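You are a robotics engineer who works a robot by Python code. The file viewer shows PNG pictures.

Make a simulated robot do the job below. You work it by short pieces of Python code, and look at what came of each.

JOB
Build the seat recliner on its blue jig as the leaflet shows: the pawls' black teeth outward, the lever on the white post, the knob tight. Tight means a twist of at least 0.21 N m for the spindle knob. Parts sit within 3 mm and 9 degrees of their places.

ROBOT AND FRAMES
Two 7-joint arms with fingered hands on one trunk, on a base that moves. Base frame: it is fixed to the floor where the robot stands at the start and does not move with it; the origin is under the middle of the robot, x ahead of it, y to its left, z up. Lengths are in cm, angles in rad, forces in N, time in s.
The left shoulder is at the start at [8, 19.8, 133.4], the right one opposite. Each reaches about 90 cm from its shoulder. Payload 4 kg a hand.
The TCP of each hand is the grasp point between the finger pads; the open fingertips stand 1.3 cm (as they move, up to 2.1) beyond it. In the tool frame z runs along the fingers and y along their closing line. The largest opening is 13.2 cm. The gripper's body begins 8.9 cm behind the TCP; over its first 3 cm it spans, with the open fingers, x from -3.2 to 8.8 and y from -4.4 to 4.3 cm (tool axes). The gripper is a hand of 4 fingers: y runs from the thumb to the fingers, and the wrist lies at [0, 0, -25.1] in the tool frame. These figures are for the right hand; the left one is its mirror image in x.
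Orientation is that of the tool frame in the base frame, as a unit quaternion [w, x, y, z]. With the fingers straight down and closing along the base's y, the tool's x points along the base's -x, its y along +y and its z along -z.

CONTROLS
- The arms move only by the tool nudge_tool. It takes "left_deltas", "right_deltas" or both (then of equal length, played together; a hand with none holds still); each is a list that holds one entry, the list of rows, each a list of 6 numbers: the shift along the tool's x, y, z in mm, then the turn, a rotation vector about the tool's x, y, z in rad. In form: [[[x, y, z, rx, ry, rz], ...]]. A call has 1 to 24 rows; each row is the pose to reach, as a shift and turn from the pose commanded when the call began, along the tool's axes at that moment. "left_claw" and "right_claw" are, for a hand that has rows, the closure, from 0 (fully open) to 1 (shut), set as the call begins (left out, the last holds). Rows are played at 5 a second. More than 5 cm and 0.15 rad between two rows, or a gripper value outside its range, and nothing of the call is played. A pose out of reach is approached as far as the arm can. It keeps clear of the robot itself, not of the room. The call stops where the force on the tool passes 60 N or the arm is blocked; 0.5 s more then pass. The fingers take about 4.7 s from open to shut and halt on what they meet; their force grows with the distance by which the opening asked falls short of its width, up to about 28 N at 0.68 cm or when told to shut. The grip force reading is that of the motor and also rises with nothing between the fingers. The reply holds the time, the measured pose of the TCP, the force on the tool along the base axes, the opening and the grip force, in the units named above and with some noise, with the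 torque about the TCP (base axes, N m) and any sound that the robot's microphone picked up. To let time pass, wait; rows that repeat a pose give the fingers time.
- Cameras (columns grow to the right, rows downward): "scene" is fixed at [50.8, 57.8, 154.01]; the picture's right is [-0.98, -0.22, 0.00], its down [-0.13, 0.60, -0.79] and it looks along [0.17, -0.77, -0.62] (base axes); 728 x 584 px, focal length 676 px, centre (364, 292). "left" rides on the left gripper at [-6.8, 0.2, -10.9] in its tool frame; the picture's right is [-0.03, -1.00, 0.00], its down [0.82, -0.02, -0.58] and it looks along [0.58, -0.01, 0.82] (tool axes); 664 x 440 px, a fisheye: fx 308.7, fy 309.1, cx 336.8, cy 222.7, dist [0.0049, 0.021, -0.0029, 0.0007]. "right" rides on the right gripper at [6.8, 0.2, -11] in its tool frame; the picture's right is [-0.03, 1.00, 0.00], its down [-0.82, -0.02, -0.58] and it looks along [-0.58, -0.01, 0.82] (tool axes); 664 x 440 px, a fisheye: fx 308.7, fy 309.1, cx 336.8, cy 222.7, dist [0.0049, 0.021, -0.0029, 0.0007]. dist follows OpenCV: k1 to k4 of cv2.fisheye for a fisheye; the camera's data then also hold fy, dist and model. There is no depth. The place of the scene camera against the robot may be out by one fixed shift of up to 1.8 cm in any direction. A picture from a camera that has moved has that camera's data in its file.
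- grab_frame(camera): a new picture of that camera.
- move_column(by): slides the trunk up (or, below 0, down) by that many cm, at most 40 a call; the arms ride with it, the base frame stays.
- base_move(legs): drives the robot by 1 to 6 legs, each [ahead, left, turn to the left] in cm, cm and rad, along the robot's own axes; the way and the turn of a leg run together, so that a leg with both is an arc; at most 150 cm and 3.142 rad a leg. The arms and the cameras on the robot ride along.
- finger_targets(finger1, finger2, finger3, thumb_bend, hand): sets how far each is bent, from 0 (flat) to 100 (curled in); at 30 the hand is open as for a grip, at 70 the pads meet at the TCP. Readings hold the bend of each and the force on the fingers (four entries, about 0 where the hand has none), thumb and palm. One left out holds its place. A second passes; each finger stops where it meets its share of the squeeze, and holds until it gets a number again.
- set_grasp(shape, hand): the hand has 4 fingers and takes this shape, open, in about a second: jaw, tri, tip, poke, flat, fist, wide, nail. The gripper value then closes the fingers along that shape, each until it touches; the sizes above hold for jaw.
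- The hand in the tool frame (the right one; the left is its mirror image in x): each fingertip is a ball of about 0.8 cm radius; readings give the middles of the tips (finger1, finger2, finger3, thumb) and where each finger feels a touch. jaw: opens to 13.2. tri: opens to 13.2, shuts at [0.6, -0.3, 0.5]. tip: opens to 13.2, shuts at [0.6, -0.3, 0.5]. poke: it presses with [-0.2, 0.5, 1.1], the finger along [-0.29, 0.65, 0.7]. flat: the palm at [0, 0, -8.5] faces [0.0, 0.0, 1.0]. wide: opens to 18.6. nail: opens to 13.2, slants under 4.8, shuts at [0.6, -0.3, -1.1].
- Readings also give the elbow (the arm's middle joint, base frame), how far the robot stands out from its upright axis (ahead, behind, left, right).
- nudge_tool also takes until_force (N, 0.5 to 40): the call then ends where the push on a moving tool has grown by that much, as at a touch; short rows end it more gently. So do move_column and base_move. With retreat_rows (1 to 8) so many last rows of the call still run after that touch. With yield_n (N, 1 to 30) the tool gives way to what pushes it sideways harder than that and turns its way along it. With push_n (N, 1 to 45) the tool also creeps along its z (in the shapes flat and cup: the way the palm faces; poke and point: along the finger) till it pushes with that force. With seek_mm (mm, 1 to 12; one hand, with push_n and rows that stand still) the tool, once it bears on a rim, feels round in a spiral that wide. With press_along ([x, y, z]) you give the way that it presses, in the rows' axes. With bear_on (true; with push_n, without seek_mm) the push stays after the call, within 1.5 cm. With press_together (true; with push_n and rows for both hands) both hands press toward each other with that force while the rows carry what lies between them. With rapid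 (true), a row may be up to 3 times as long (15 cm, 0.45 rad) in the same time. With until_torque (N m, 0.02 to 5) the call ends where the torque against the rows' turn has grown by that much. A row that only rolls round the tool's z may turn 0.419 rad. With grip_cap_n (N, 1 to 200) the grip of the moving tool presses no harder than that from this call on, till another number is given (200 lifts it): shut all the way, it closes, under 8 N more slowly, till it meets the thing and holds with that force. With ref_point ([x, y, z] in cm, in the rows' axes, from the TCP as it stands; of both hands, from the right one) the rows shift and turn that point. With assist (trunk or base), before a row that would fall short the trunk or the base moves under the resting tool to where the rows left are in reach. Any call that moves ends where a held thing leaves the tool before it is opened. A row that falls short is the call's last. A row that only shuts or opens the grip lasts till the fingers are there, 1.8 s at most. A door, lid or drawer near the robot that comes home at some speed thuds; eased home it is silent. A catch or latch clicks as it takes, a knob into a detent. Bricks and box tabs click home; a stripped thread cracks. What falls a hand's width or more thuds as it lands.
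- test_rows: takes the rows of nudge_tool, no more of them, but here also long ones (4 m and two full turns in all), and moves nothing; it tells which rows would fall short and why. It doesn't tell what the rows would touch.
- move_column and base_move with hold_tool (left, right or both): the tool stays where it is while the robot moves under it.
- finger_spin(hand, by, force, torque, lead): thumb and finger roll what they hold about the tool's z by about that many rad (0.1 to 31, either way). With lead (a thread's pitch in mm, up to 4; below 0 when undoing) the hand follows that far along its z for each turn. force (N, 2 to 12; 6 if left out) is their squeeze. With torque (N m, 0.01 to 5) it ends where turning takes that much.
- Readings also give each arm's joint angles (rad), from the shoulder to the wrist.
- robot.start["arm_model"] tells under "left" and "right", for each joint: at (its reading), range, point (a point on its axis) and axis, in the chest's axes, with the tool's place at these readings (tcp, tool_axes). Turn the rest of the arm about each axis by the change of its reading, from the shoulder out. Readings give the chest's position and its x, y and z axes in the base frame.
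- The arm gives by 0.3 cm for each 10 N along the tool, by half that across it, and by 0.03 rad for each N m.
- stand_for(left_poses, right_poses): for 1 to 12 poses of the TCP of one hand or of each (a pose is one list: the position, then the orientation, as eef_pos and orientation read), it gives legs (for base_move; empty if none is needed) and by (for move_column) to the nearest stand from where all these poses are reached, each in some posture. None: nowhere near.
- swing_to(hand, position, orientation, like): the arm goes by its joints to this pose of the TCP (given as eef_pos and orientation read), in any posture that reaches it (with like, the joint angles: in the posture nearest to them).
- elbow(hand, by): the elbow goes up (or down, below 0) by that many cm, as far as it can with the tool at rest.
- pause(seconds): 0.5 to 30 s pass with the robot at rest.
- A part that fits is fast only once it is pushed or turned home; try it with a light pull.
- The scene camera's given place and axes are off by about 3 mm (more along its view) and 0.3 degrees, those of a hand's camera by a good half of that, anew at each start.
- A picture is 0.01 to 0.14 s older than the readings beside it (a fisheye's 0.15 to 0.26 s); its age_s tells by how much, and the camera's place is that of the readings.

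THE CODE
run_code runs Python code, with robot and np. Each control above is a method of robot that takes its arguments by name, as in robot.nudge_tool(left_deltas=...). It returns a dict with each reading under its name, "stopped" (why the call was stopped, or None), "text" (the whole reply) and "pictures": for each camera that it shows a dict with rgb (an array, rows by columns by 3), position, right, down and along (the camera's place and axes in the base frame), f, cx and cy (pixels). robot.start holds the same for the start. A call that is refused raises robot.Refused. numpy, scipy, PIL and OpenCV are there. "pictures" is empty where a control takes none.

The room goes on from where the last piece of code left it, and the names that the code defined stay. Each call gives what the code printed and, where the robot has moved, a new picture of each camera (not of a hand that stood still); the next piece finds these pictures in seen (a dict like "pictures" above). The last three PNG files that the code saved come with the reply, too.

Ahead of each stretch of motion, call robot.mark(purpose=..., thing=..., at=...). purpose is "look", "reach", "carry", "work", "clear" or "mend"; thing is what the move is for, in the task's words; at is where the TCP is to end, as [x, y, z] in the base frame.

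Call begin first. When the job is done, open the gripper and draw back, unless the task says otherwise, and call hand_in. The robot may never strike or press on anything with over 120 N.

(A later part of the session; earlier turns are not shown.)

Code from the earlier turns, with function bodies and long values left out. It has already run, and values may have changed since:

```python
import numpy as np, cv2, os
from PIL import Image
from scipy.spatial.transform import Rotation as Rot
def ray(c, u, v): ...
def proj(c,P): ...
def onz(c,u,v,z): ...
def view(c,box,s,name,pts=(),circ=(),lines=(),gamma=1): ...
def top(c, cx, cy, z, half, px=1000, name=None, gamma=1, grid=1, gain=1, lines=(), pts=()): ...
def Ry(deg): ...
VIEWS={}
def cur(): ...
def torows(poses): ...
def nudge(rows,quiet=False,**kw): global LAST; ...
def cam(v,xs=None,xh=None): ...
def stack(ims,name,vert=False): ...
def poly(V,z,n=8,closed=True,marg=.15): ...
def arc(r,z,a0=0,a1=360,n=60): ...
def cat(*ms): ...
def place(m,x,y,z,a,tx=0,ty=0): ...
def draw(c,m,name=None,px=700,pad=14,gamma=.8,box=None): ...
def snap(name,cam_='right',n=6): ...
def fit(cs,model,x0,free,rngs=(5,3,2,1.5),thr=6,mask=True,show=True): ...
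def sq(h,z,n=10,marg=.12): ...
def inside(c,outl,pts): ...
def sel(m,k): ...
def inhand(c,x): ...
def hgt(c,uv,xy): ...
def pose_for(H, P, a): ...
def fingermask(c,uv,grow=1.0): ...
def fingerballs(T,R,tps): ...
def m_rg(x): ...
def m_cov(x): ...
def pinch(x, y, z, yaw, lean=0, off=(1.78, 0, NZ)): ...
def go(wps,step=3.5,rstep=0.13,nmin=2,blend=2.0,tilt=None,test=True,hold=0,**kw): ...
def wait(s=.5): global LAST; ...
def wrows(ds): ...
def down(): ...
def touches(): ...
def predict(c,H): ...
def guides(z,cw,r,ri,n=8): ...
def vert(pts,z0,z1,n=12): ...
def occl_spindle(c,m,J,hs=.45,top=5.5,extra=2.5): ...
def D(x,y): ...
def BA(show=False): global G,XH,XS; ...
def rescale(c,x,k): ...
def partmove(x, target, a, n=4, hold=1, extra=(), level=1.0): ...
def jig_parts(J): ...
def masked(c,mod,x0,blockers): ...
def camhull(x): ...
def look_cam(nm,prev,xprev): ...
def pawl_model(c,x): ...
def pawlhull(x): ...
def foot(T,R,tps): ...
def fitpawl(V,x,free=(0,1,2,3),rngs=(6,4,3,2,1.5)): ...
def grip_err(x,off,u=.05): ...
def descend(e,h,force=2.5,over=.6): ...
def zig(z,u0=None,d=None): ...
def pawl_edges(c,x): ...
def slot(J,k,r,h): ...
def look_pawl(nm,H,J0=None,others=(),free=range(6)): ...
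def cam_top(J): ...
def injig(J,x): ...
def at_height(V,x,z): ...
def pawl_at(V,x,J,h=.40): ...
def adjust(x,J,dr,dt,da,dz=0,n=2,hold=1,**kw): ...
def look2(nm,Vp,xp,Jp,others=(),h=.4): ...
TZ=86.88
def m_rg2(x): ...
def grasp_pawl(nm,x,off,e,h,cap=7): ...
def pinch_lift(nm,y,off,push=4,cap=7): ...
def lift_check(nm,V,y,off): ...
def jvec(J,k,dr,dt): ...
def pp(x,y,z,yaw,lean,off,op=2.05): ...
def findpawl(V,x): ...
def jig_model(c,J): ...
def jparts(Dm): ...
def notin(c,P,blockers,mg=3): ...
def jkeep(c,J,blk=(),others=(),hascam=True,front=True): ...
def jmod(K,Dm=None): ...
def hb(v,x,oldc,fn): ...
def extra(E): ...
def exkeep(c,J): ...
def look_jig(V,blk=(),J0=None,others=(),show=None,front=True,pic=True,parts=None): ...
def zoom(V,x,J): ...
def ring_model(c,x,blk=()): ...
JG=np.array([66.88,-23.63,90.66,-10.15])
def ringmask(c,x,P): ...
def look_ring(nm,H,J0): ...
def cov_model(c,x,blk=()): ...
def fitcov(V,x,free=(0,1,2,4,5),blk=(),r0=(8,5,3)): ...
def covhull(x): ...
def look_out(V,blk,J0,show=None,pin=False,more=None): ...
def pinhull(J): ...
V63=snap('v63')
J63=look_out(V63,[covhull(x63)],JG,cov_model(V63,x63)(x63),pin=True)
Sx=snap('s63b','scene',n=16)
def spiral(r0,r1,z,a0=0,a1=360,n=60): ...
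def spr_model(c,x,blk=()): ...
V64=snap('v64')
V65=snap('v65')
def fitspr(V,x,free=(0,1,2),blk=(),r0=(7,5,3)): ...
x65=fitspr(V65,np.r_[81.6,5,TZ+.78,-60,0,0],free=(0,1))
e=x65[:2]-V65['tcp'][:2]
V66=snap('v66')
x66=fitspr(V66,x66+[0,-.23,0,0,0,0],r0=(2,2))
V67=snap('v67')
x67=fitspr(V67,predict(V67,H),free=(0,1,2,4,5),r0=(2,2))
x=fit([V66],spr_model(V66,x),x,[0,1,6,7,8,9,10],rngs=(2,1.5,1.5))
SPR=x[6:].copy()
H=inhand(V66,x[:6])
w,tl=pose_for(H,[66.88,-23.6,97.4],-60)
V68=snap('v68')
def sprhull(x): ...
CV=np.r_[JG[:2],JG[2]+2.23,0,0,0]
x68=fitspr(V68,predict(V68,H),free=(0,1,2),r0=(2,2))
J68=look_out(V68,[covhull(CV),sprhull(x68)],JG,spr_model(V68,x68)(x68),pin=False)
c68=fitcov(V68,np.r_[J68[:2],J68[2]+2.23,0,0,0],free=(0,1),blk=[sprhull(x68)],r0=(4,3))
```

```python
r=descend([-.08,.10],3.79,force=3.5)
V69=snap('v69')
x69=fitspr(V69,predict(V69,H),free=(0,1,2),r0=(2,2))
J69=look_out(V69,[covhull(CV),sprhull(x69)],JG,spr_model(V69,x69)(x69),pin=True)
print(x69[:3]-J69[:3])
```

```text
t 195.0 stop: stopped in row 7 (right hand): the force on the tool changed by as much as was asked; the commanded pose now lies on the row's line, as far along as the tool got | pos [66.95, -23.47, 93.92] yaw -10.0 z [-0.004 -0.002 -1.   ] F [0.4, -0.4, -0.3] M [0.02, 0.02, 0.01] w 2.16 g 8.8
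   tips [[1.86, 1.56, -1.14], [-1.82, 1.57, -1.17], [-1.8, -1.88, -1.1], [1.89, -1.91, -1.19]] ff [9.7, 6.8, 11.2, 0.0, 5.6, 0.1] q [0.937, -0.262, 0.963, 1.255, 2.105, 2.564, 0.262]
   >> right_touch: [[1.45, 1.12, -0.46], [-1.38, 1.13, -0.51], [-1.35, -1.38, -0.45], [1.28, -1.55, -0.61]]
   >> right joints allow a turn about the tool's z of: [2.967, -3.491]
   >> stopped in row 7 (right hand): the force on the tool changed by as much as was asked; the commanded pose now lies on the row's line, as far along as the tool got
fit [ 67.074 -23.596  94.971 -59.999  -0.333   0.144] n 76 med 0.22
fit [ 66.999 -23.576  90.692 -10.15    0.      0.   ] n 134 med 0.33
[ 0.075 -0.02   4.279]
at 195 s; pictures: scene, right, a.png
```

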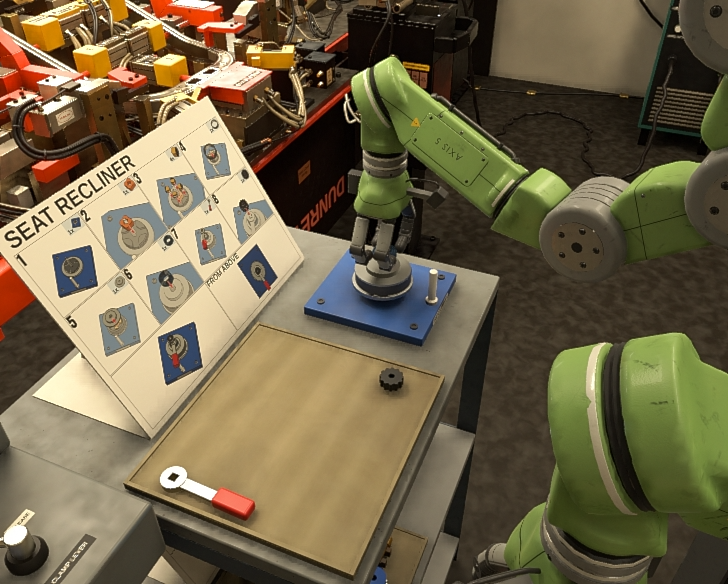

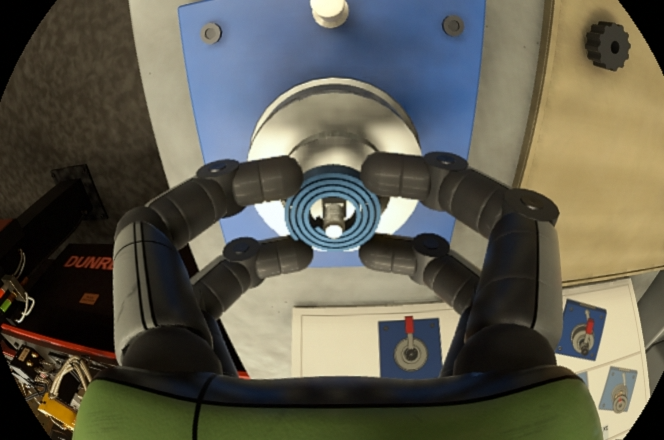

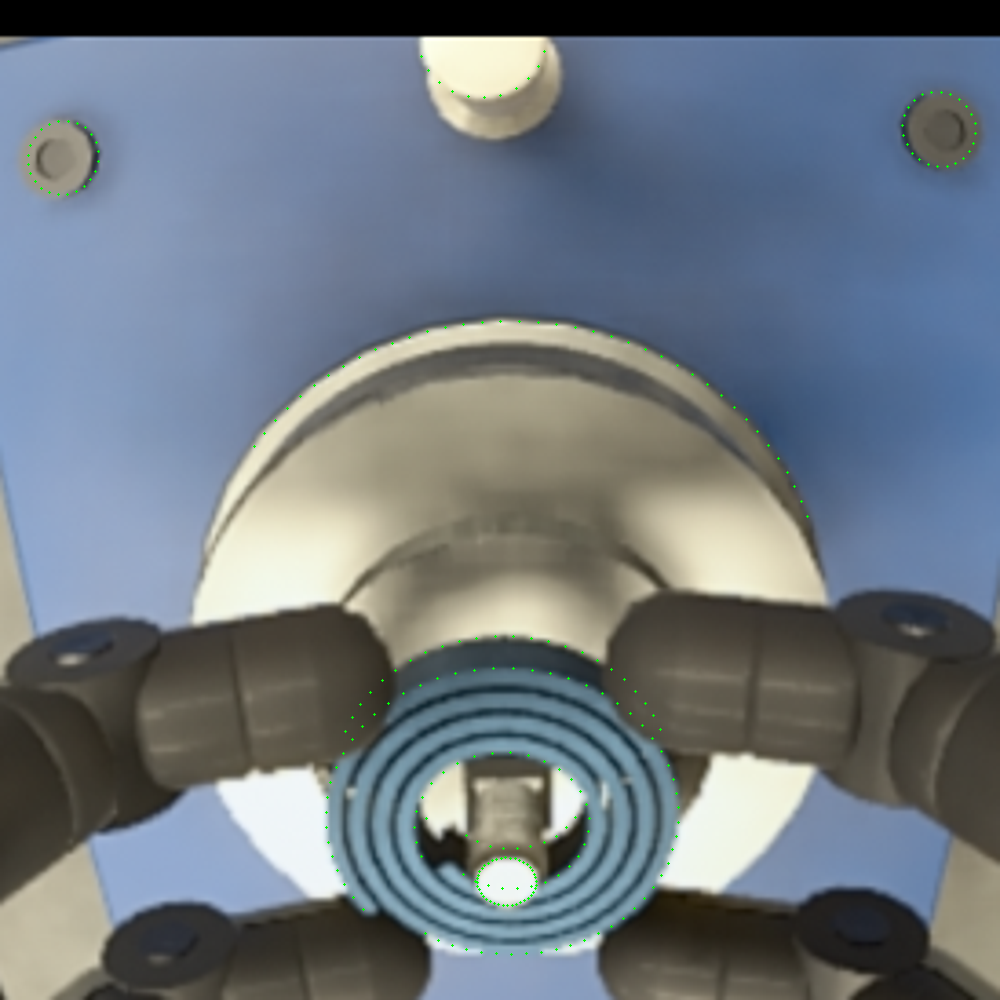

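```python
zs=[.05,.2,.45,.7,.9,1.05,1.18,1.3,1.42,1.55,1.7,1.85]
r=nudge(wrows([(-.09,.025,-z) for i,z in enumerate(zs)]),until_force=4.5)
V70=snap('v70')
x70=fitspr(V70,predict(V70,H),free=(0,1,2),r0=(2,2))
J70=look_out(V70,[covhull(CV),sprhull(x70)],JG,spr_model(V70,x70)(x70),pin=True)
print(x70[:3]-J70[:3])
```

```text
t 196.2 stop: stopped in row 4 (right hand): the force on the tool changed by as much as was asked; the commanded pose now lies on the row's line, as far along as the tool got | pos [66.91, -23.44, 93.96] yaw -10.0 z [-0.004  0.    -1.   ] F [1.5, -0.3, 0.5] M [0.02, -0.01, -0.02] w 2.17 g 8.6
   tips [[1.83, 1.58, -1.14], [-1.82, 1.57, -1.17], [-1.81, -1.85, -1.12], [1.89, -1.91, -1.19]] ff [9.4, 7.0, 11.3, 0.0, 5.8, 0.0] q [0.935, -0.265, 0.967, 1.257, 2.101, 2.569, 0.26]
   >> right_touch: [[1.44, 1.06, -0.48], [-1.44, 1.14, -0.53], [-1.45, -1.36, -0.46], [1.27, -1.49, -0.58]]
   >> right joints allow a turn about the tool's z of: [2.967, -3.491]
   >> stopped in row 4 (right hand): the force on the tool changed by as much as was asked; the commanded pose now lies on the row's line, as far along as the tool got
fit [ 67.035 -23.574  95.013 -60.     -0.218   0.134] n 77 med 0.23
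fit [ 67.034 -23.58   90.683 -10.15    0.      0.   ] n 134 med 0.37
[0.002 0.006 4.329]
at 196 s; pictures: scene, a.png
```

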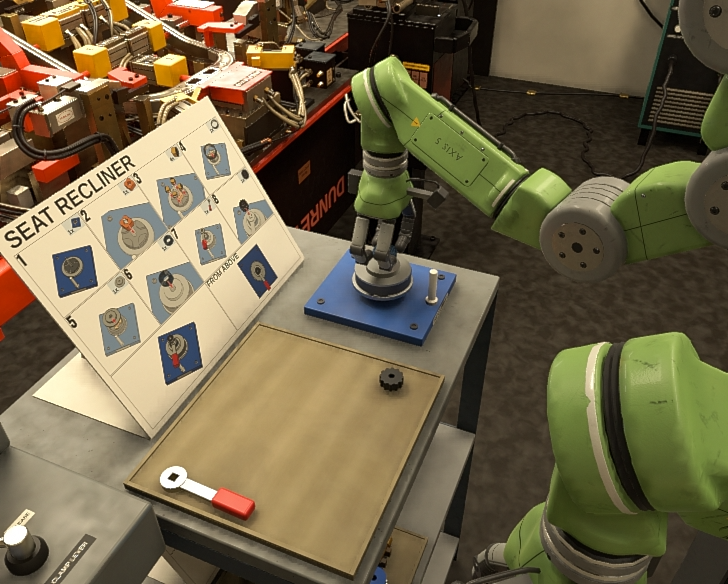

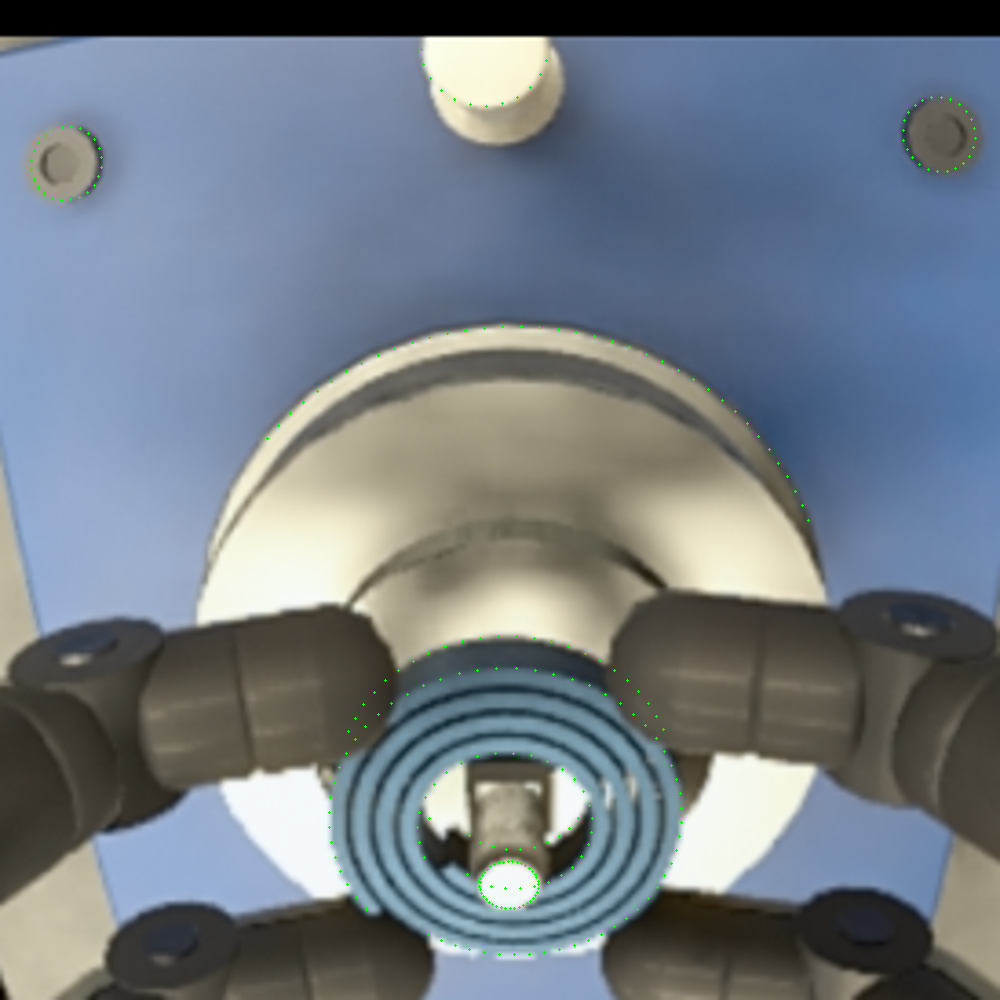

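```python
V70=snap('v70',n=12)
z=J70[2]+3.733
sqr=place((np.array([[.5,.5,3.733],[-.5,.5,3.733],[-.5,-.5,3.733],[.5,-.5,3.733],[.5,.5,3.733]]),np.zeros((5,3))),*J70)[0]
a=top(V70,J70[0],J70[1],z,1.6,750,gamma=.7,grid=.5,lines=[sqr,place(arc(.75,3.733),*J70)[0]])
b=top(V70,J70[0],J70[1],z,1.6,750,gamma=.7,grid=0)
stack([a,b],'a.png')
o=V70['position'];B=x70[:3]-[0,0,.78];B2=o+(B-o)*(z-o[2])/(B[2]-o[2]);print(B2-J70[:3])
tp=np.array(V70['tips']).mean(0);print(V70['tcp']+V70['R'].apply(tp)-J70[:3], V63['tcp']+V63['R'].apply(np.array(V63['tips']).mean(0))-J63[:3])
```

```text
[-0.11   0.031  3.733]
[-0.168 -0.007  4.432] [ 0.143 -0.077  2.202]
at 196 s; pictures: a.png
```

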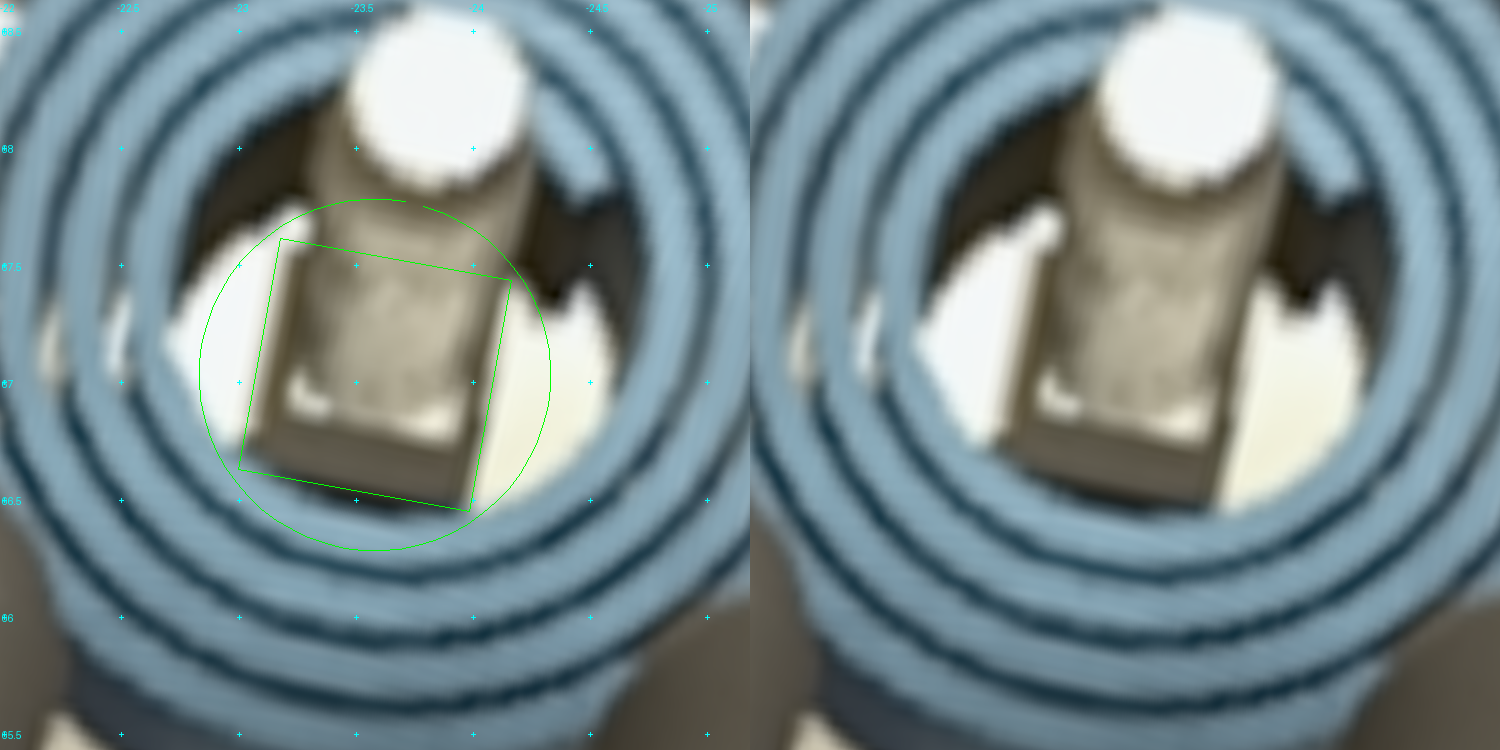

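```python
zs=[-.06,0,.15,.4,.7,.92,1.08,1.2,1.32,1.44,1.56,1.7,1.85,2.0]
r=nudge(wrows([(.15,-.035,-z) for i,z in enumerate(zs)]),until_force=4.5)
V71=snap('v71')
x71=fitspr(V71,predict(V71,H),free=(0,1,2),r0=(2,2))
J71=look_out(V71,[covhull(CV),sprhull(x71)],JG,spr_model(V71,x71)(x71),pin=True)
print(x71[:3]-J71[:3])
S=snap('s71','scene')
view(S,(335,215,430,305),10,'c.png',gamma=.6)
```

```text
t 199.6 stop: stopped in row 14 (right hand): the force on the tool changed by as much as was asked; the commanded pose now lies on the row's line, as far along as the tool got | pos [66.89, -23.42, 92.51] yaw -10.0 z [-0.004 -0.002 -1.   ] F [1.6, -1.5, 1.2] M [-0.02, -0.01, 0.01] w 2.17 g 9.2
   tips [[1.83, 1.58, -1.14], [-1.82, 1.57, -1.17], [-1.71, -1.86, -1.14], [1.89, -1.91, -1.19]] ff [9.8, 6.7, 13.1, 0.0, 5.0, 0.0] q [0.935, -0.239, 0.895, 1.276, 2.152, 2.505, 0.311]
   >> right_touch: [[1.37, 1.13, -0.46], [-1.4, 1.08, -0.68], [-1.38, -1.35, -0.46], [1.26, -1.48, -0.65]]
   >> right joints allow a turn about the tool's z of: [2.967, -3.491]
   >> stopped in row 14 (right hand): the force on the tool changed by as much as was asked; the commanded pose now lies on the row's line, as far along as the tool got
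fit [ 67.006 -23.557  93.583 -59.999  -0.333   0.144] n 78 med 0.24
fit [ 66.852 -23.543  90.755 -10.15    0.      0.   ] n 134 med 0.24
[ 0.154 -0.013  2.827]
at 200 s; pictures: scene, right, a.png, c.png
```

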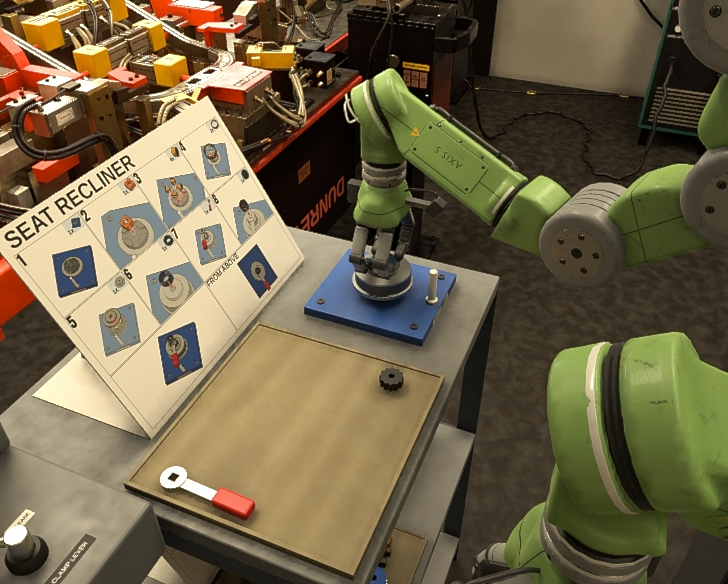

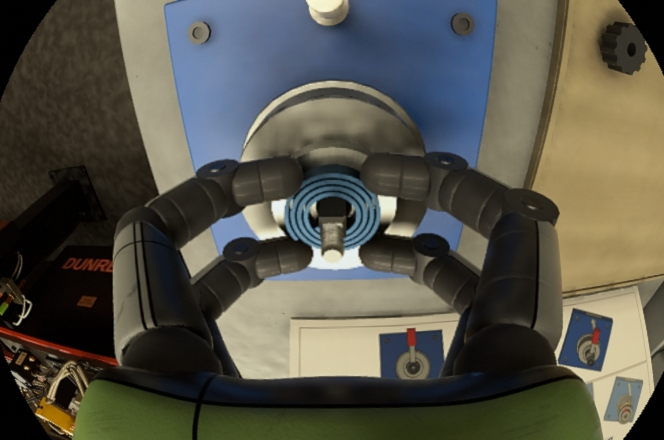

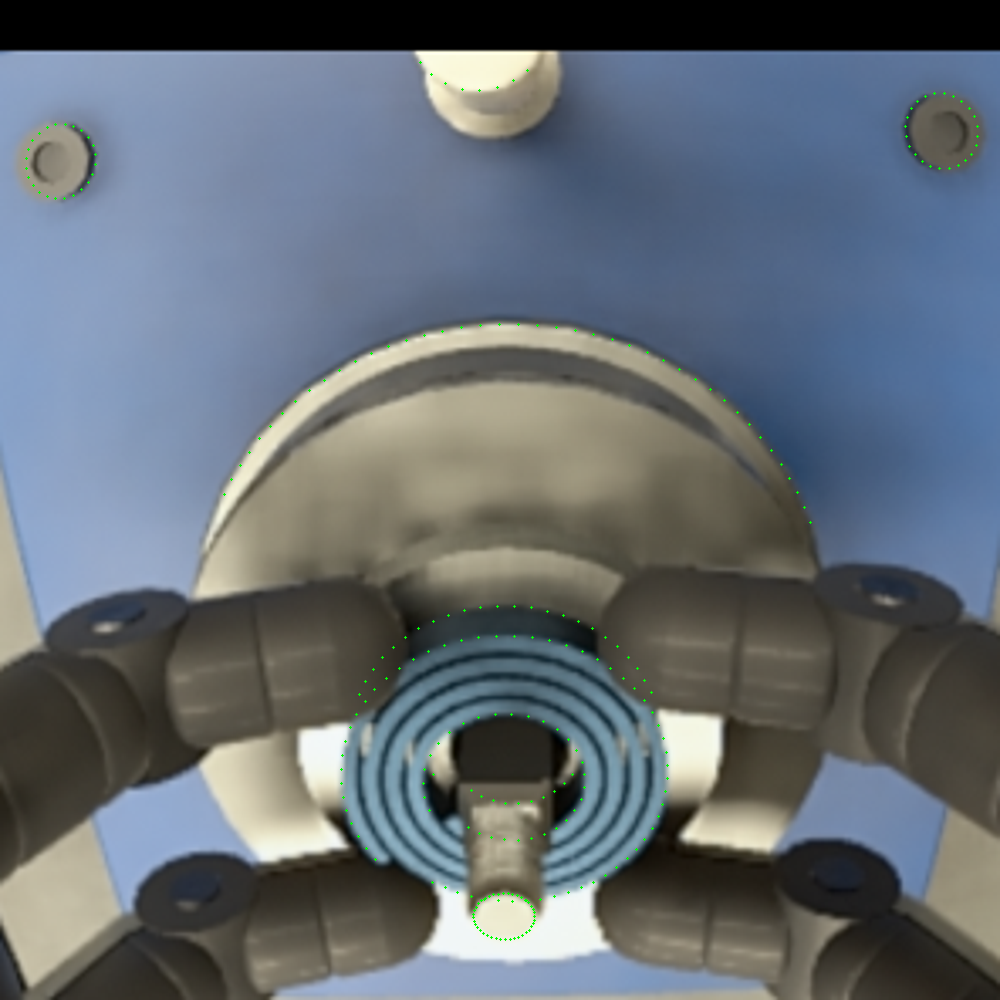

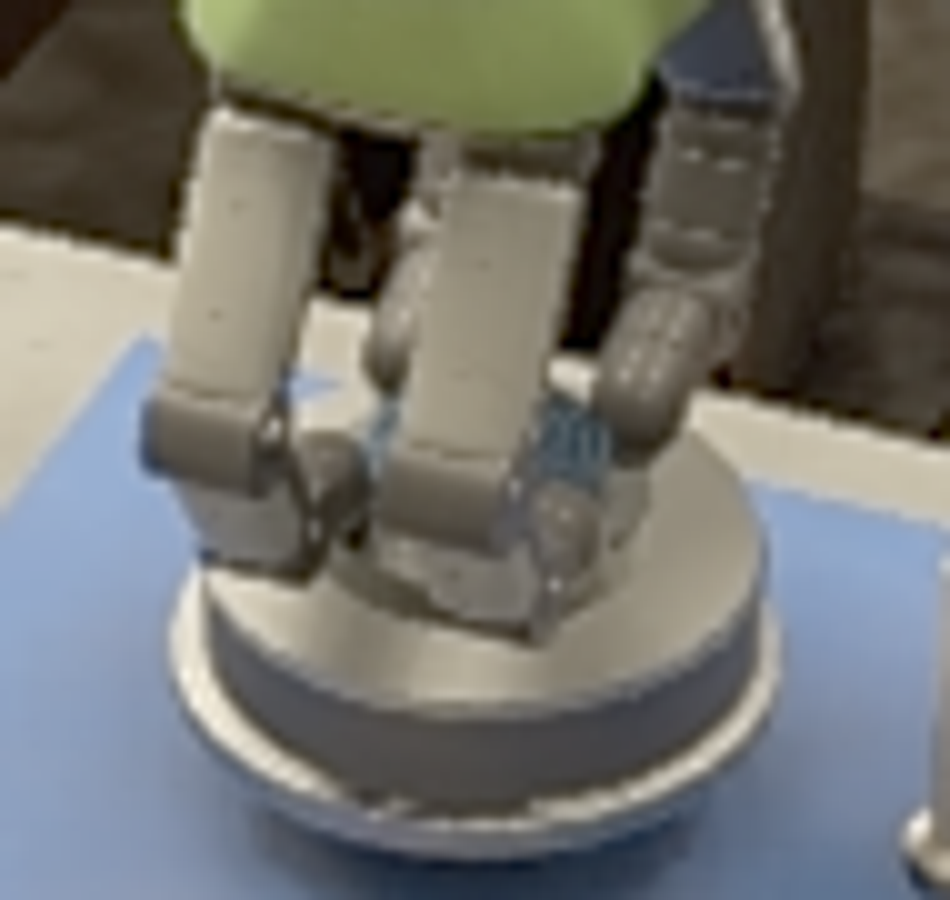

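```python
x=np.r_[x65[:2],87.68,-60,0,0,SPR];x=fit([V65],spr_model(V65,x),x,[0,1,6,7,8,9,10],rngs=(2,1.5,1.5))
best=[]
for n in VIEWS:
    c=cam(n);P=np.array([79,16.7,87.5]);uv=proj(c,P)
    if 20<uv[0]<644 and 20<uv[1]<360 and fingermask(c,uv[None])[0]: best.append((round(float(np.linalg.norm(P-c['position'])),1),n,uv.round(),(c['position']-P).round(1)))
best.sort(key=lambda b:b[0])
for b in best[:16]:print(b)
ims=[top(cam(n),78.6,16.7,87.65,7,750,gamma=.7) for n in ['v41','v65','v56','s63b']]
W=Image.new('RGB',(1500,1500))
for i,im in enumerate(ims):W.paste(im,(750*(i%2),750*(i//2)))
W.save('a.png')
```

```text
fit [ 81.672   5.02   87.68  -60.      0.      0.      1.755   2.003   0.773   1.04    0.754] n 122 med 0.08
(15.3, 'v66', array([596., 121.]), array([ -4.2, -10.4,  10.4]))
(16.6, 'v65', array([569., 100.]), array([ -3.9, -10.4,  12.4]))
(17.3, 'v67', array([566., 107.]), array([ -4.4, -10.7,  12.9]))
(19.7, 'v36', array([322., 272.]), array([-18. ,   1.2,   8. ]))
(20.3, 'v35', array([324., 247.]), array([-17.8,   1.2,   9.7]))
(25.0, 'v49', array([633., 161.]), array([ -8.6, -18.7,  14.2]))
(25.0, 'v51', array([623., 155.]), array([ -8.5, -18.2,  14.8]))
(27.9, 'v12', array([401., 314.]), array([-17.7, -20. ,   8.1]))
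(28.1, 'v11', array([403., 305.]), array([-17.5, -20.1,   8.9]))
(28.1, 'v13', array([402., 315.]), array([-17.7, -20.3,   8.1]))
(28.5, 'v9', array([398., 326.]), array([-16. , -17.2,  16.1]))
(33.3, 'v29b', array([367., 324.]), array([-16.3, -28.1,   7.6]))
(33.5, 'v29a', array([366., 321.]), array([-16.4, -28.2,   7.9]))
(33.7, 'v29c', array([366., 307.]), array([-16.3, -28. ,   9.3]))
(34.0, 'v28', array([366., 304.]), array([-16.3, -28.3,   9.7]))
(36.2, 'v2', array([353., 312.]), array([-24.1, -15.3,  22.2]))
at 200 s; pictures: a.png
```

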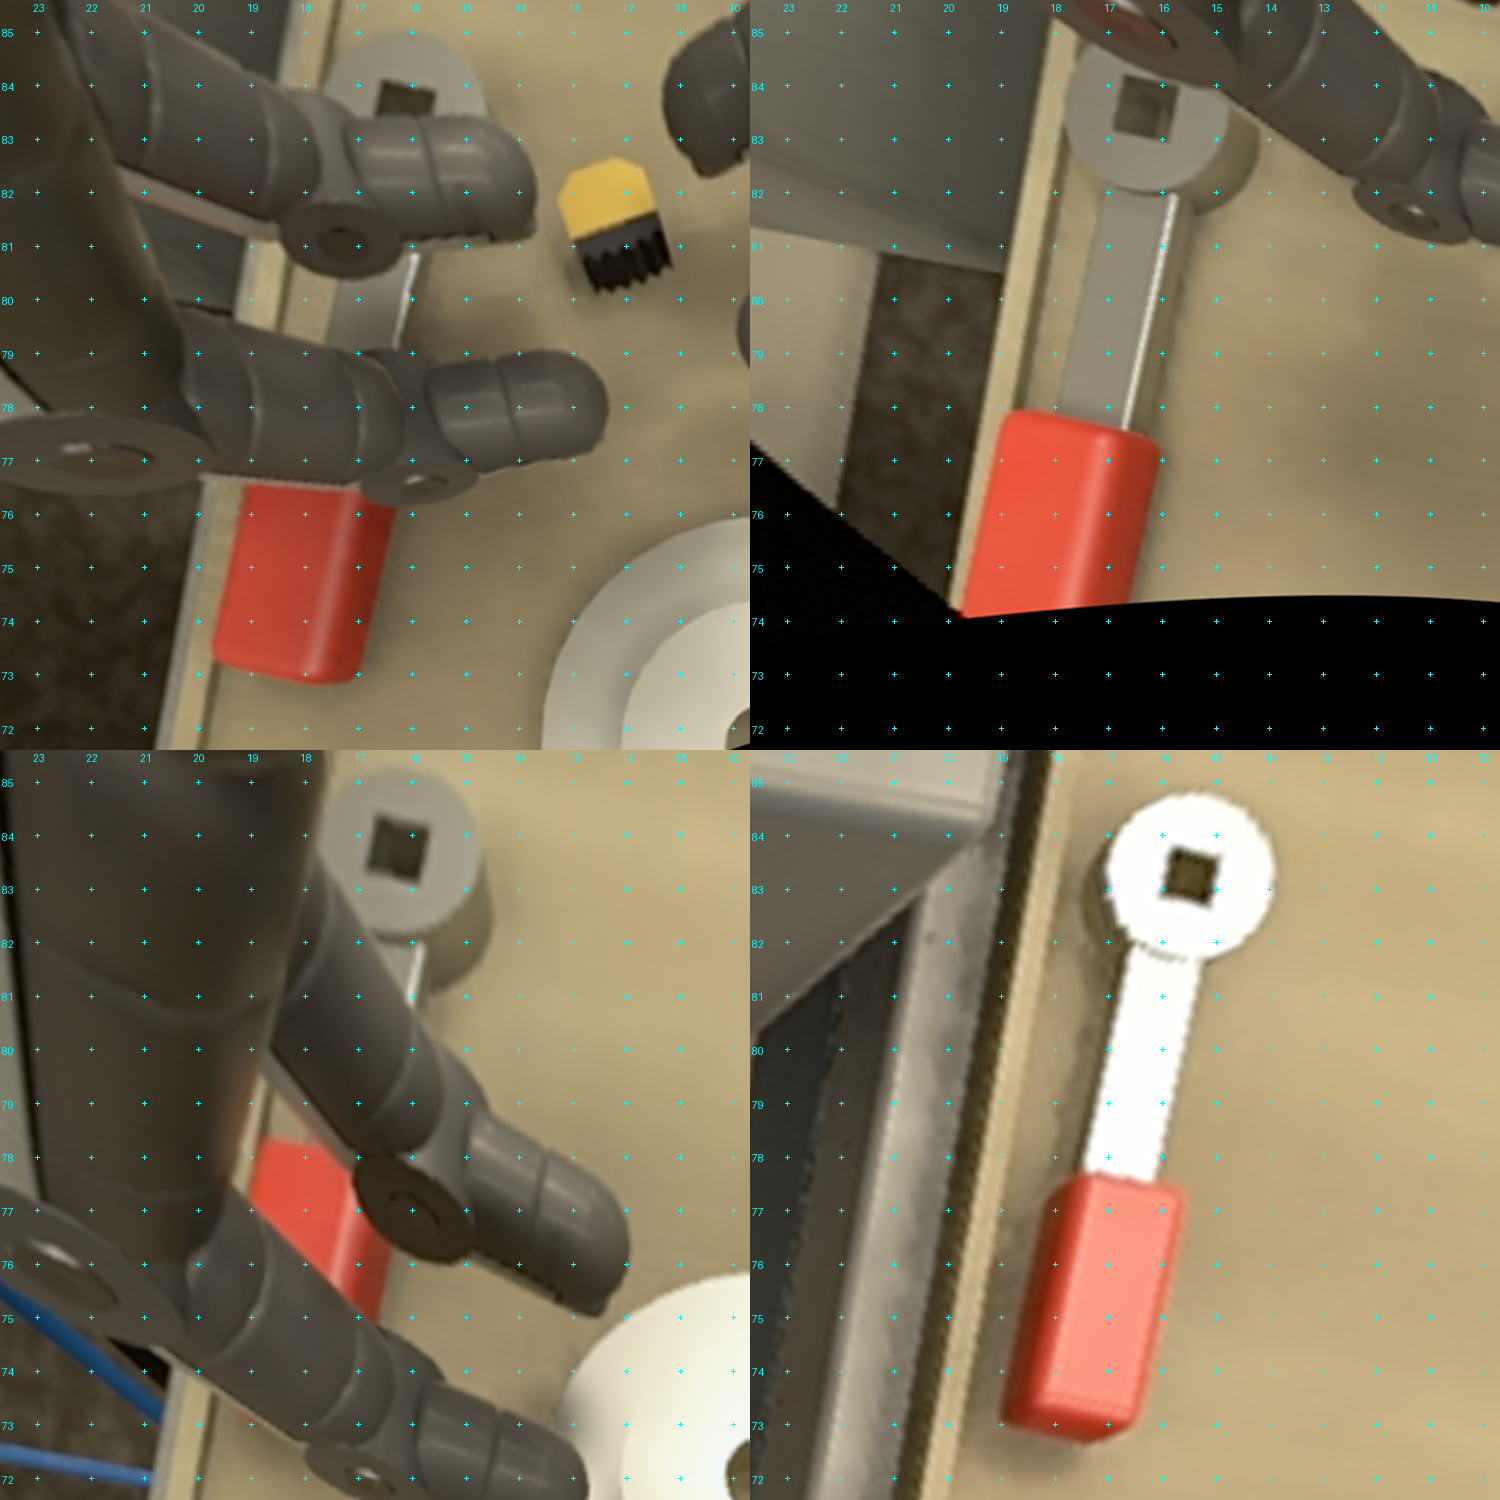

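```python
a=view(cam('v65'),(484,0,664,440),3,'a.png',gamma=.6)
b=view(cam('v36'),(250,180,550,400),3,'a.png',gamma=.6)
c=view(Sx,(0,364,300,584),3,'a.png',gamma=.6)
stack([a,stack([b,c],'a.png',vert=True)],'a.png')
a=view(cam('v56'),(340,150,664,440),3,'b.png',gamma=.6)
b=view(cam('v1'),(200,150,524,440),3,'b.png',gamma=.6)
stack([a,b],'b.png')
```

```text
at 200 s; pictures: a.png, b.png
```

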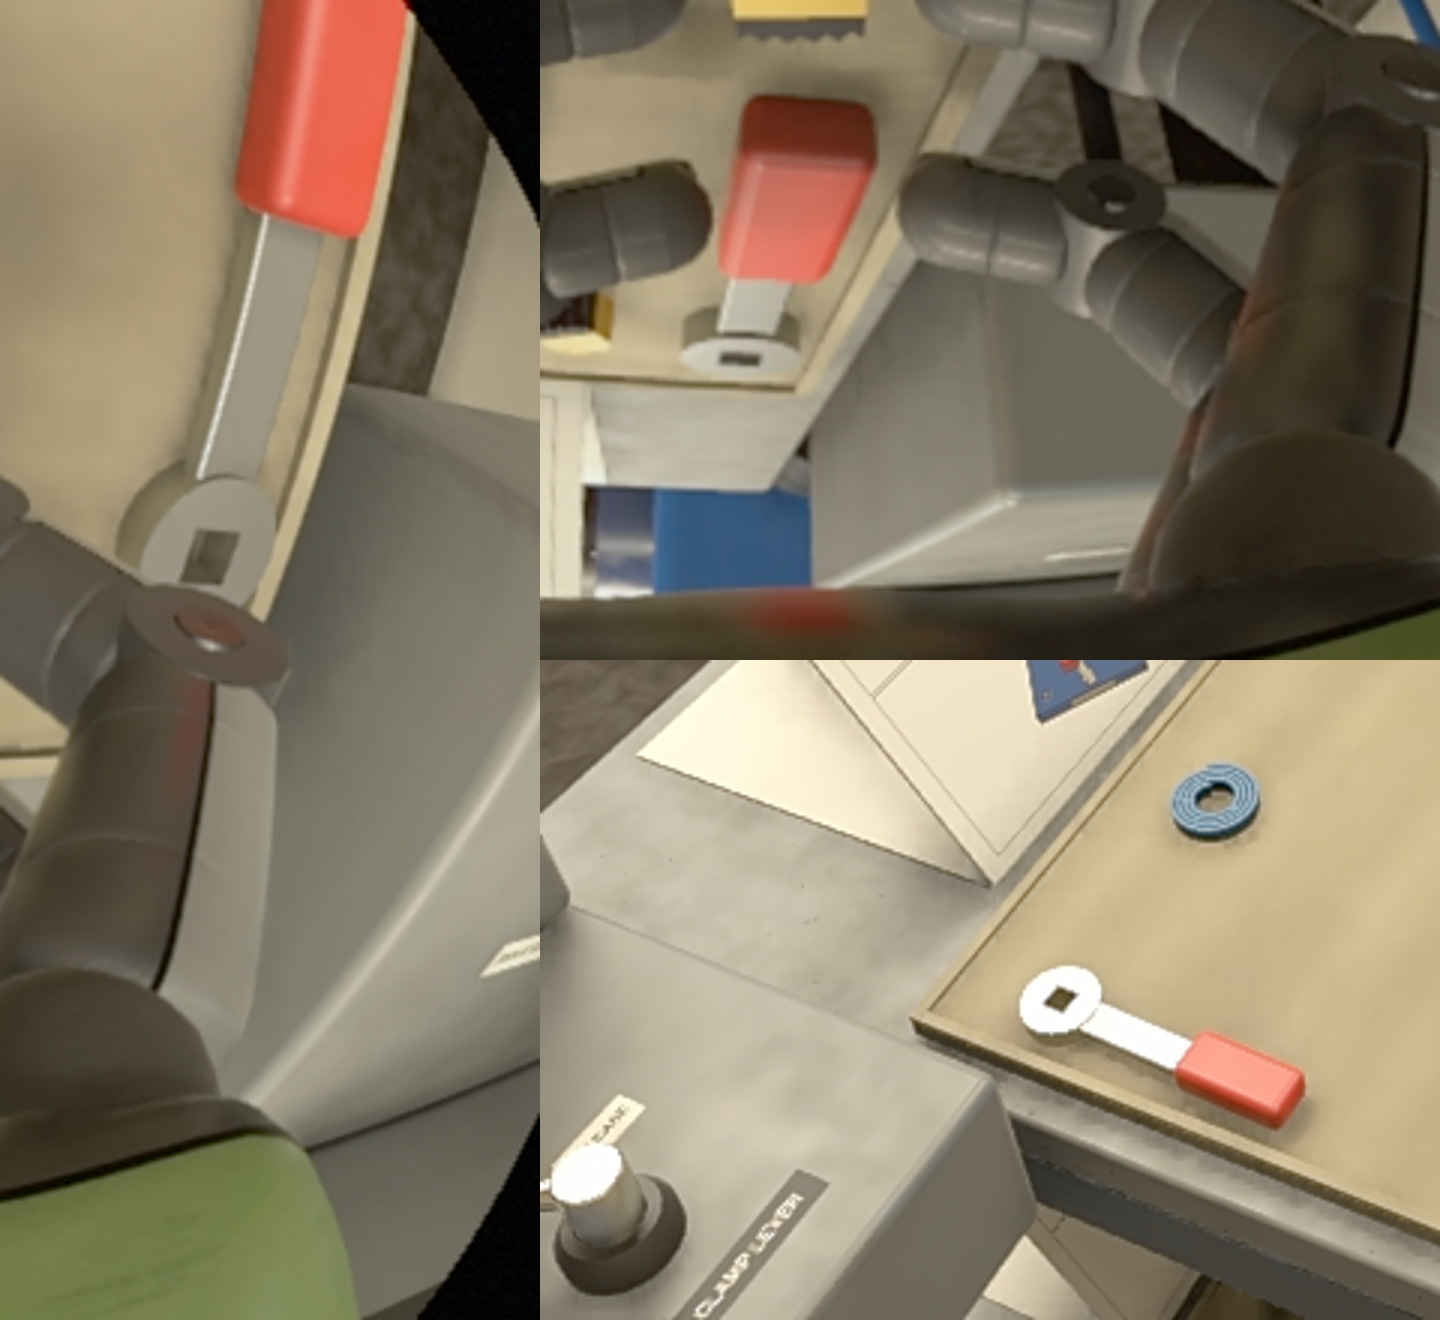

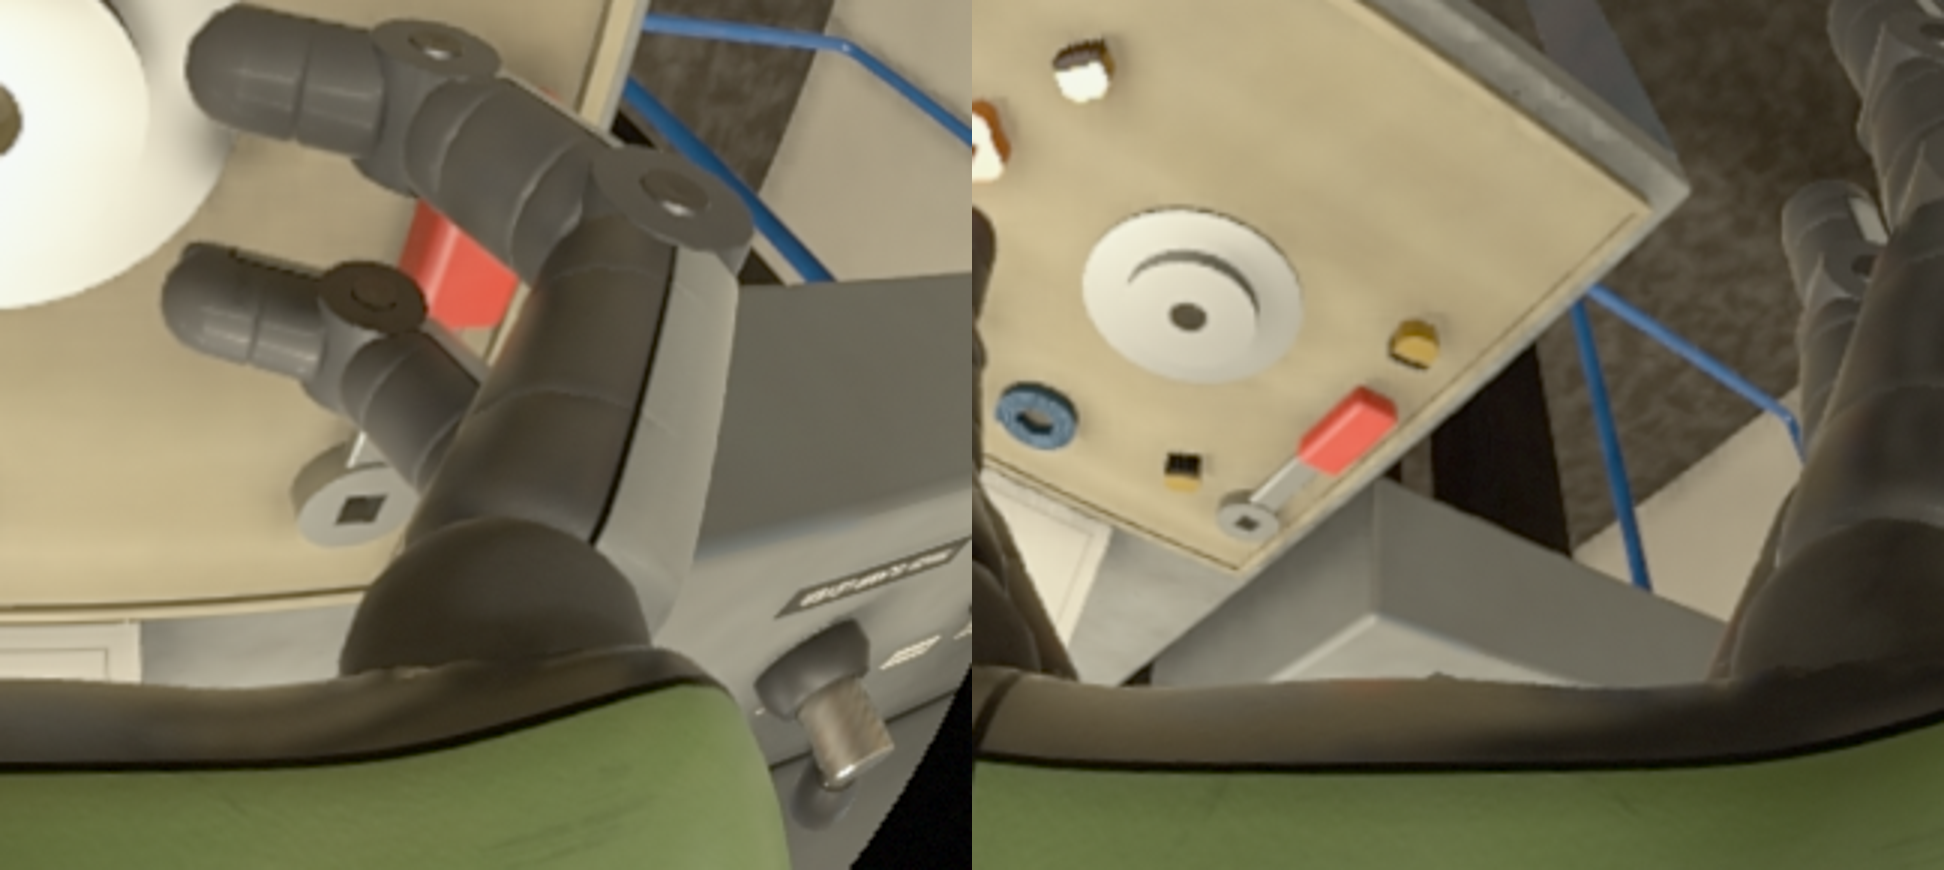

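```python
def tri3(obs):
    A=np.zeros((3,3));b=np.zeros(3)
    for c,u,v in obs:
        o,d=ray(c,u,v);d=d/np.linalg.norm(d);M=np.eye(3)-np.outer(d,d);A+=M;b+=M@o
    P=np.linalg.solve(A,b);return P,[(proj(c,P)-[u,v]).round(1) for c,u,v in obs]
BOX,res=tri3([(cam('v36'),250+(1008-540)/3,180+498/3),(Sx,(985-540)/3,364+(1082-660)/3),(cam('v1'),200+(1374-972)/3,150+616/3)]);print(BOX,res)
print(tri3([(Sx,(1030-540)/3,364+(1215-660)/3),(cam('v1'),200+(1380-972)/3,150+481/3)]))
print([onz(cam('v65'),484+u/3,v/3,BOX[2]).round(1) for u,v in((535,715),(400,930))])
for W_,rad in fingerballs(np.zeros(3),Rot.identity(),V64['tips'])[:12]:print(np.round(W_,2),rad)
LEV=np.array([1.55,.53,1.0,.62,.7])  # head r, hole half, head height, arm half width, arm height
def lev_model(c,x,blk=(),arm=(1.9,5.3)):
    pl=lambda m:place(m,*x[:6])
    ms=lambda d:[arc(d[0],0,n=72),sq(d[1],0,n=8),arc(d[0],-d[2],-150,150,n=60),sq(d[1],-d[2],n=8),cat(*[poly([(-arm[0],s*d[3]),(-arm[1],s*d[3])],d[4]-d[2],n=16,closed=False,marg=0) for s in(1,-1)]),cat(*[poly([(-arm[0],s*d[3]),(-arm[1],s*d[3])],-d[2],n=16,closed=False,marg=0) for s in(1,-1)])]
    m=ms(LEV);W=[pl(a)[0] for a in m];A=pl(poly([(0,LEV[3]),(-9,LEV[3]),(-9,-LEV[3]),(0,-LEV[3])],LEV[4]-LEV[2],marg=0))[0]
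    K=[np.ones(72,bool),np.ones(32,bool),inside(c,W[0],W[2])<-2.5,inside(c,pl(sq(LEV[1],0,marg=0))[0],W[3])>2.5,np.ones(32,bool),inside(c,A,W[5])<-2.5]
    K=[k&notin(c,a,blk) for k,a in zip(K,W)]
    return lambda y:place(cat(*[sel(a,k) for a,k in zip(ms(y[6:11] if len(y)>6 else LEV),K)]),*y[:6])
ims=[]
for n in['v65','v67','v36']:
    c=cam(n);x=np.r_[83.4,16.1,TZ+1.0,-10.5,0,0,LEV]
    x=fit([c],lev_model(c,x),x,[0,1],rngs=(3,2),show=False)
    mod=lev_model(c,x);m2=lambda y:mod(np.r_[y[:2],TZ+y[8],y[3:]])
    x=fit([c],m2,x,[0,1,3,6,7,8,9],rngs=(2,1.5,1.5),thr=3);ims.append(draw(c,m2(x),px=600,pad=5,gamma=.6))
stack(ims,'a.png')
```

```text
[82.152 22.048 91.938] [array([-2.3,  0.5]), array([-0.3,  0.5]), array([0.9, 0. ])]
(array([82.022, 22.146, 83.916]), [array([-0.1, -0.1]), array([ 0.1, -0.1])])
[array([85.1, 21.7, 91.9]), array([90.7, 21. , 91.9])]
[ 1.72  3.09 -1.06] 0.78
[ 1.72  3.44 -1.27] 0.8440000000000001
[ 1.72  3.79 -1.48] 0.908
[ 1.72  4.14 -1.69] 0.9720000000000001
[ 1.72  4.49 -1.9 ] 1.036
[ 1.72  4.84 -2.11] 1.1
[ 1.72  4.84 -2.11] 1.1
[ 1.72  5.08 -2.71] 1.1
[ 1.72  5.32 -3.31] 1.1
[ 1.72  5.56 -3.9 ] 1.1
[ 1.72  5.8  -4.5 ] 1.1
[ 1.72  6.04 -5.1 ] 1.1
fit [ 83.479  16.19   87.88  -11.96    0.      0.      1.524   0.533   0.913   0.706   0.7  ] n 144 med 0.11
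fit [ 83.543  16.185  87.88  -12.835   0.      0.      1.705   0.543   0.829   0.998   0.7  ] n 102 med 0.38
fit [83.661 15.973 87.88  -9.829  0.     0.     1.548  0.533  0.898  0.679  0.7  ] n 167 med 0.16
at 200 s; pictures: a.png
```

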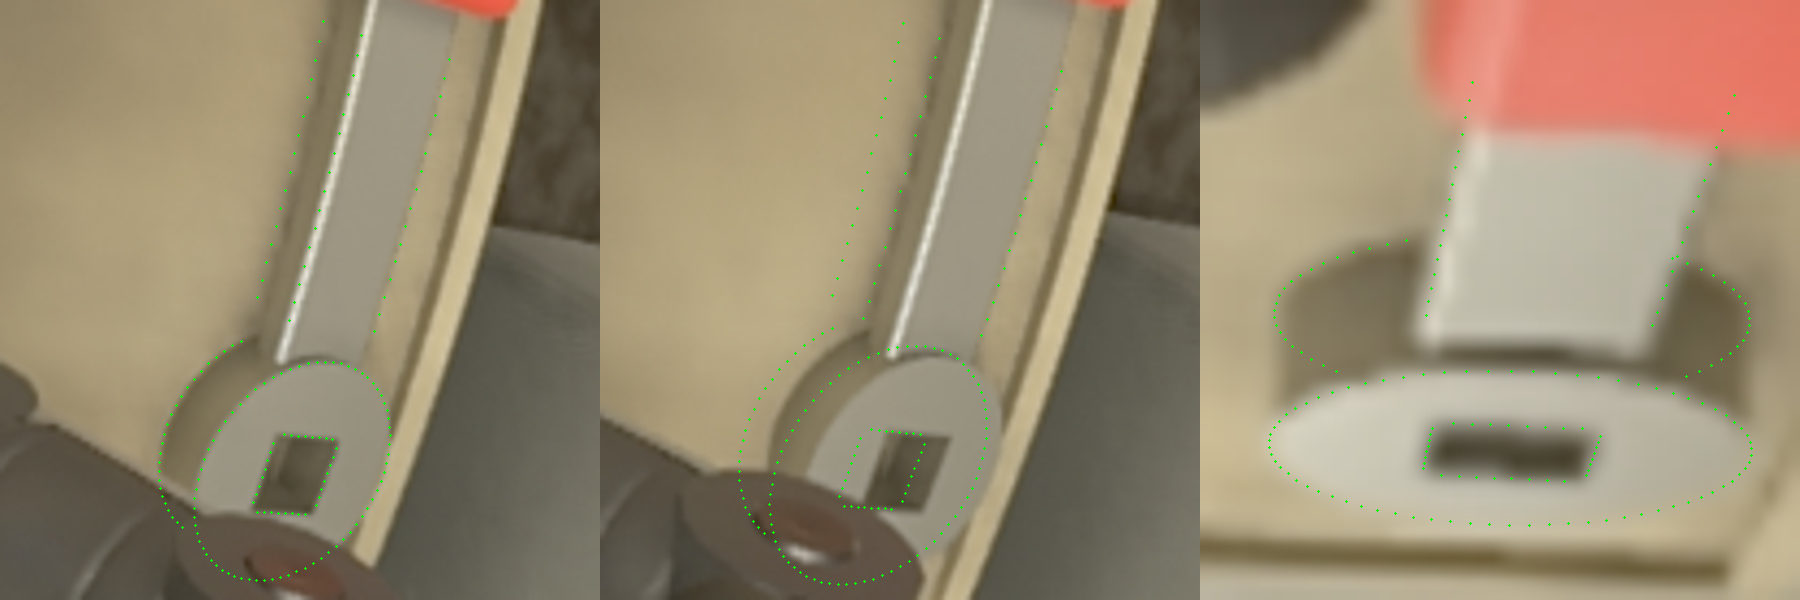

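```python
print([ (j['range']) for j in robot.start['arm_model']['right']['joints']] if 'joints' in robot.start['arm_model']['right'] else robot.start['arm_model']['right'])
ux=np.array([np.cos(np.radians(-10.5)),np.sin(np.radians(-10.5))])
G=np.array([83.45,16.1])-6*ux;Pj=JG[:2]-6*ux;print(G,Pj)
def tl_(wps):
    t=robot.test_rows(right_deltas=[torows([(np.array(w[:3],float),Ry(w[3])) for w in wps])]);return t['text']
print(tl_([(66.9,-23.5,97.5,-10),(72,-4,97,-10),(*G,92,-10.5),(*G,86.6,-10.5),(*G,93,-10.5),(68,-5,97.5,-10),(*Pj,97.5,-10),(*Pj,93.3,-10)]))
print('----')
print(tl_([(66.9,-23.5,97.5,-10),(72,-4,97,80),(*G,92,169.5),(*G,86.6,169.5),(*G,93,169.5),(68,-5,97.5,170),(*Pj,97.5,170),(*Pj,93.3,170),(*Pj,93.3,175)]))
```

```text
{'at': [-0.10873, -1.01543, 1.63101, 1.43867, 1.87029, 2.83529, 0.40823], 'range': [[-1.8675, 1.8675], [-1.15192, 2.16421], [-0.45379, 1.65806], [0.03491, 2.56563], [-2.86234, 2.86234], [-2.86234, 2.86234], [-3.00197, 3.00197]], 'point': [[7.88, -19.74, 10.03], [7.89, -19.74, 0.02], [-6.29, -21.29, -8.84], [6.28, -19.92, -20.46], [16.54, -18.8, -19.1], [34.79, -16.8, -9.44], [34.8, -16.8, -16.44]], 'axis': [[0.0009, -0.0001, -1.0], [0.1085, -0.9941, 0.0002], [0.1085, -0.9941, 0.0002], [0.1085, -0.9941, 0.0002], [0.8797, 0.0961, 0.4657], [0.7953, 0.3437, -0.4993], [0.001, 0.0001, -1.0]], 'slides': [False, False, False, False, False, False, False], 'tcp': [34.82, -16.8, -34.58], 'tool_axes': [[-1.0, 0.0001, -0.001], [0.0001, 1.0, 0.0001], [0.001, 0.0001, -1.0]]}
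[77.55  17.193] [ 60.98  -22.537]
every row is in reach
right fingertips at the last pose, as now bent (base frame): [[59.4, -20.6, 94.3], [63.0, -21.2, 94.3], [62.4, -24.7, 94.2], [58.8, -24.2, 94.3]]
----
right hand would fall short: row 7 (row 7: the arm would meet the robot's body; short by 10.5 cm and 0.0 rad; another posture of the arm reaches the last pose; with assist the robot looks for a place from which the rows are in reach)
right fingertips at the last pose, as now bent (base frame): [[62.6, -24.2, 94.3], [59.0, -23.9, 94.3], [59.3, -20.4, 94.2], [62.9, -20.7, 94.3]]
at 200 s; pictures: scene
```

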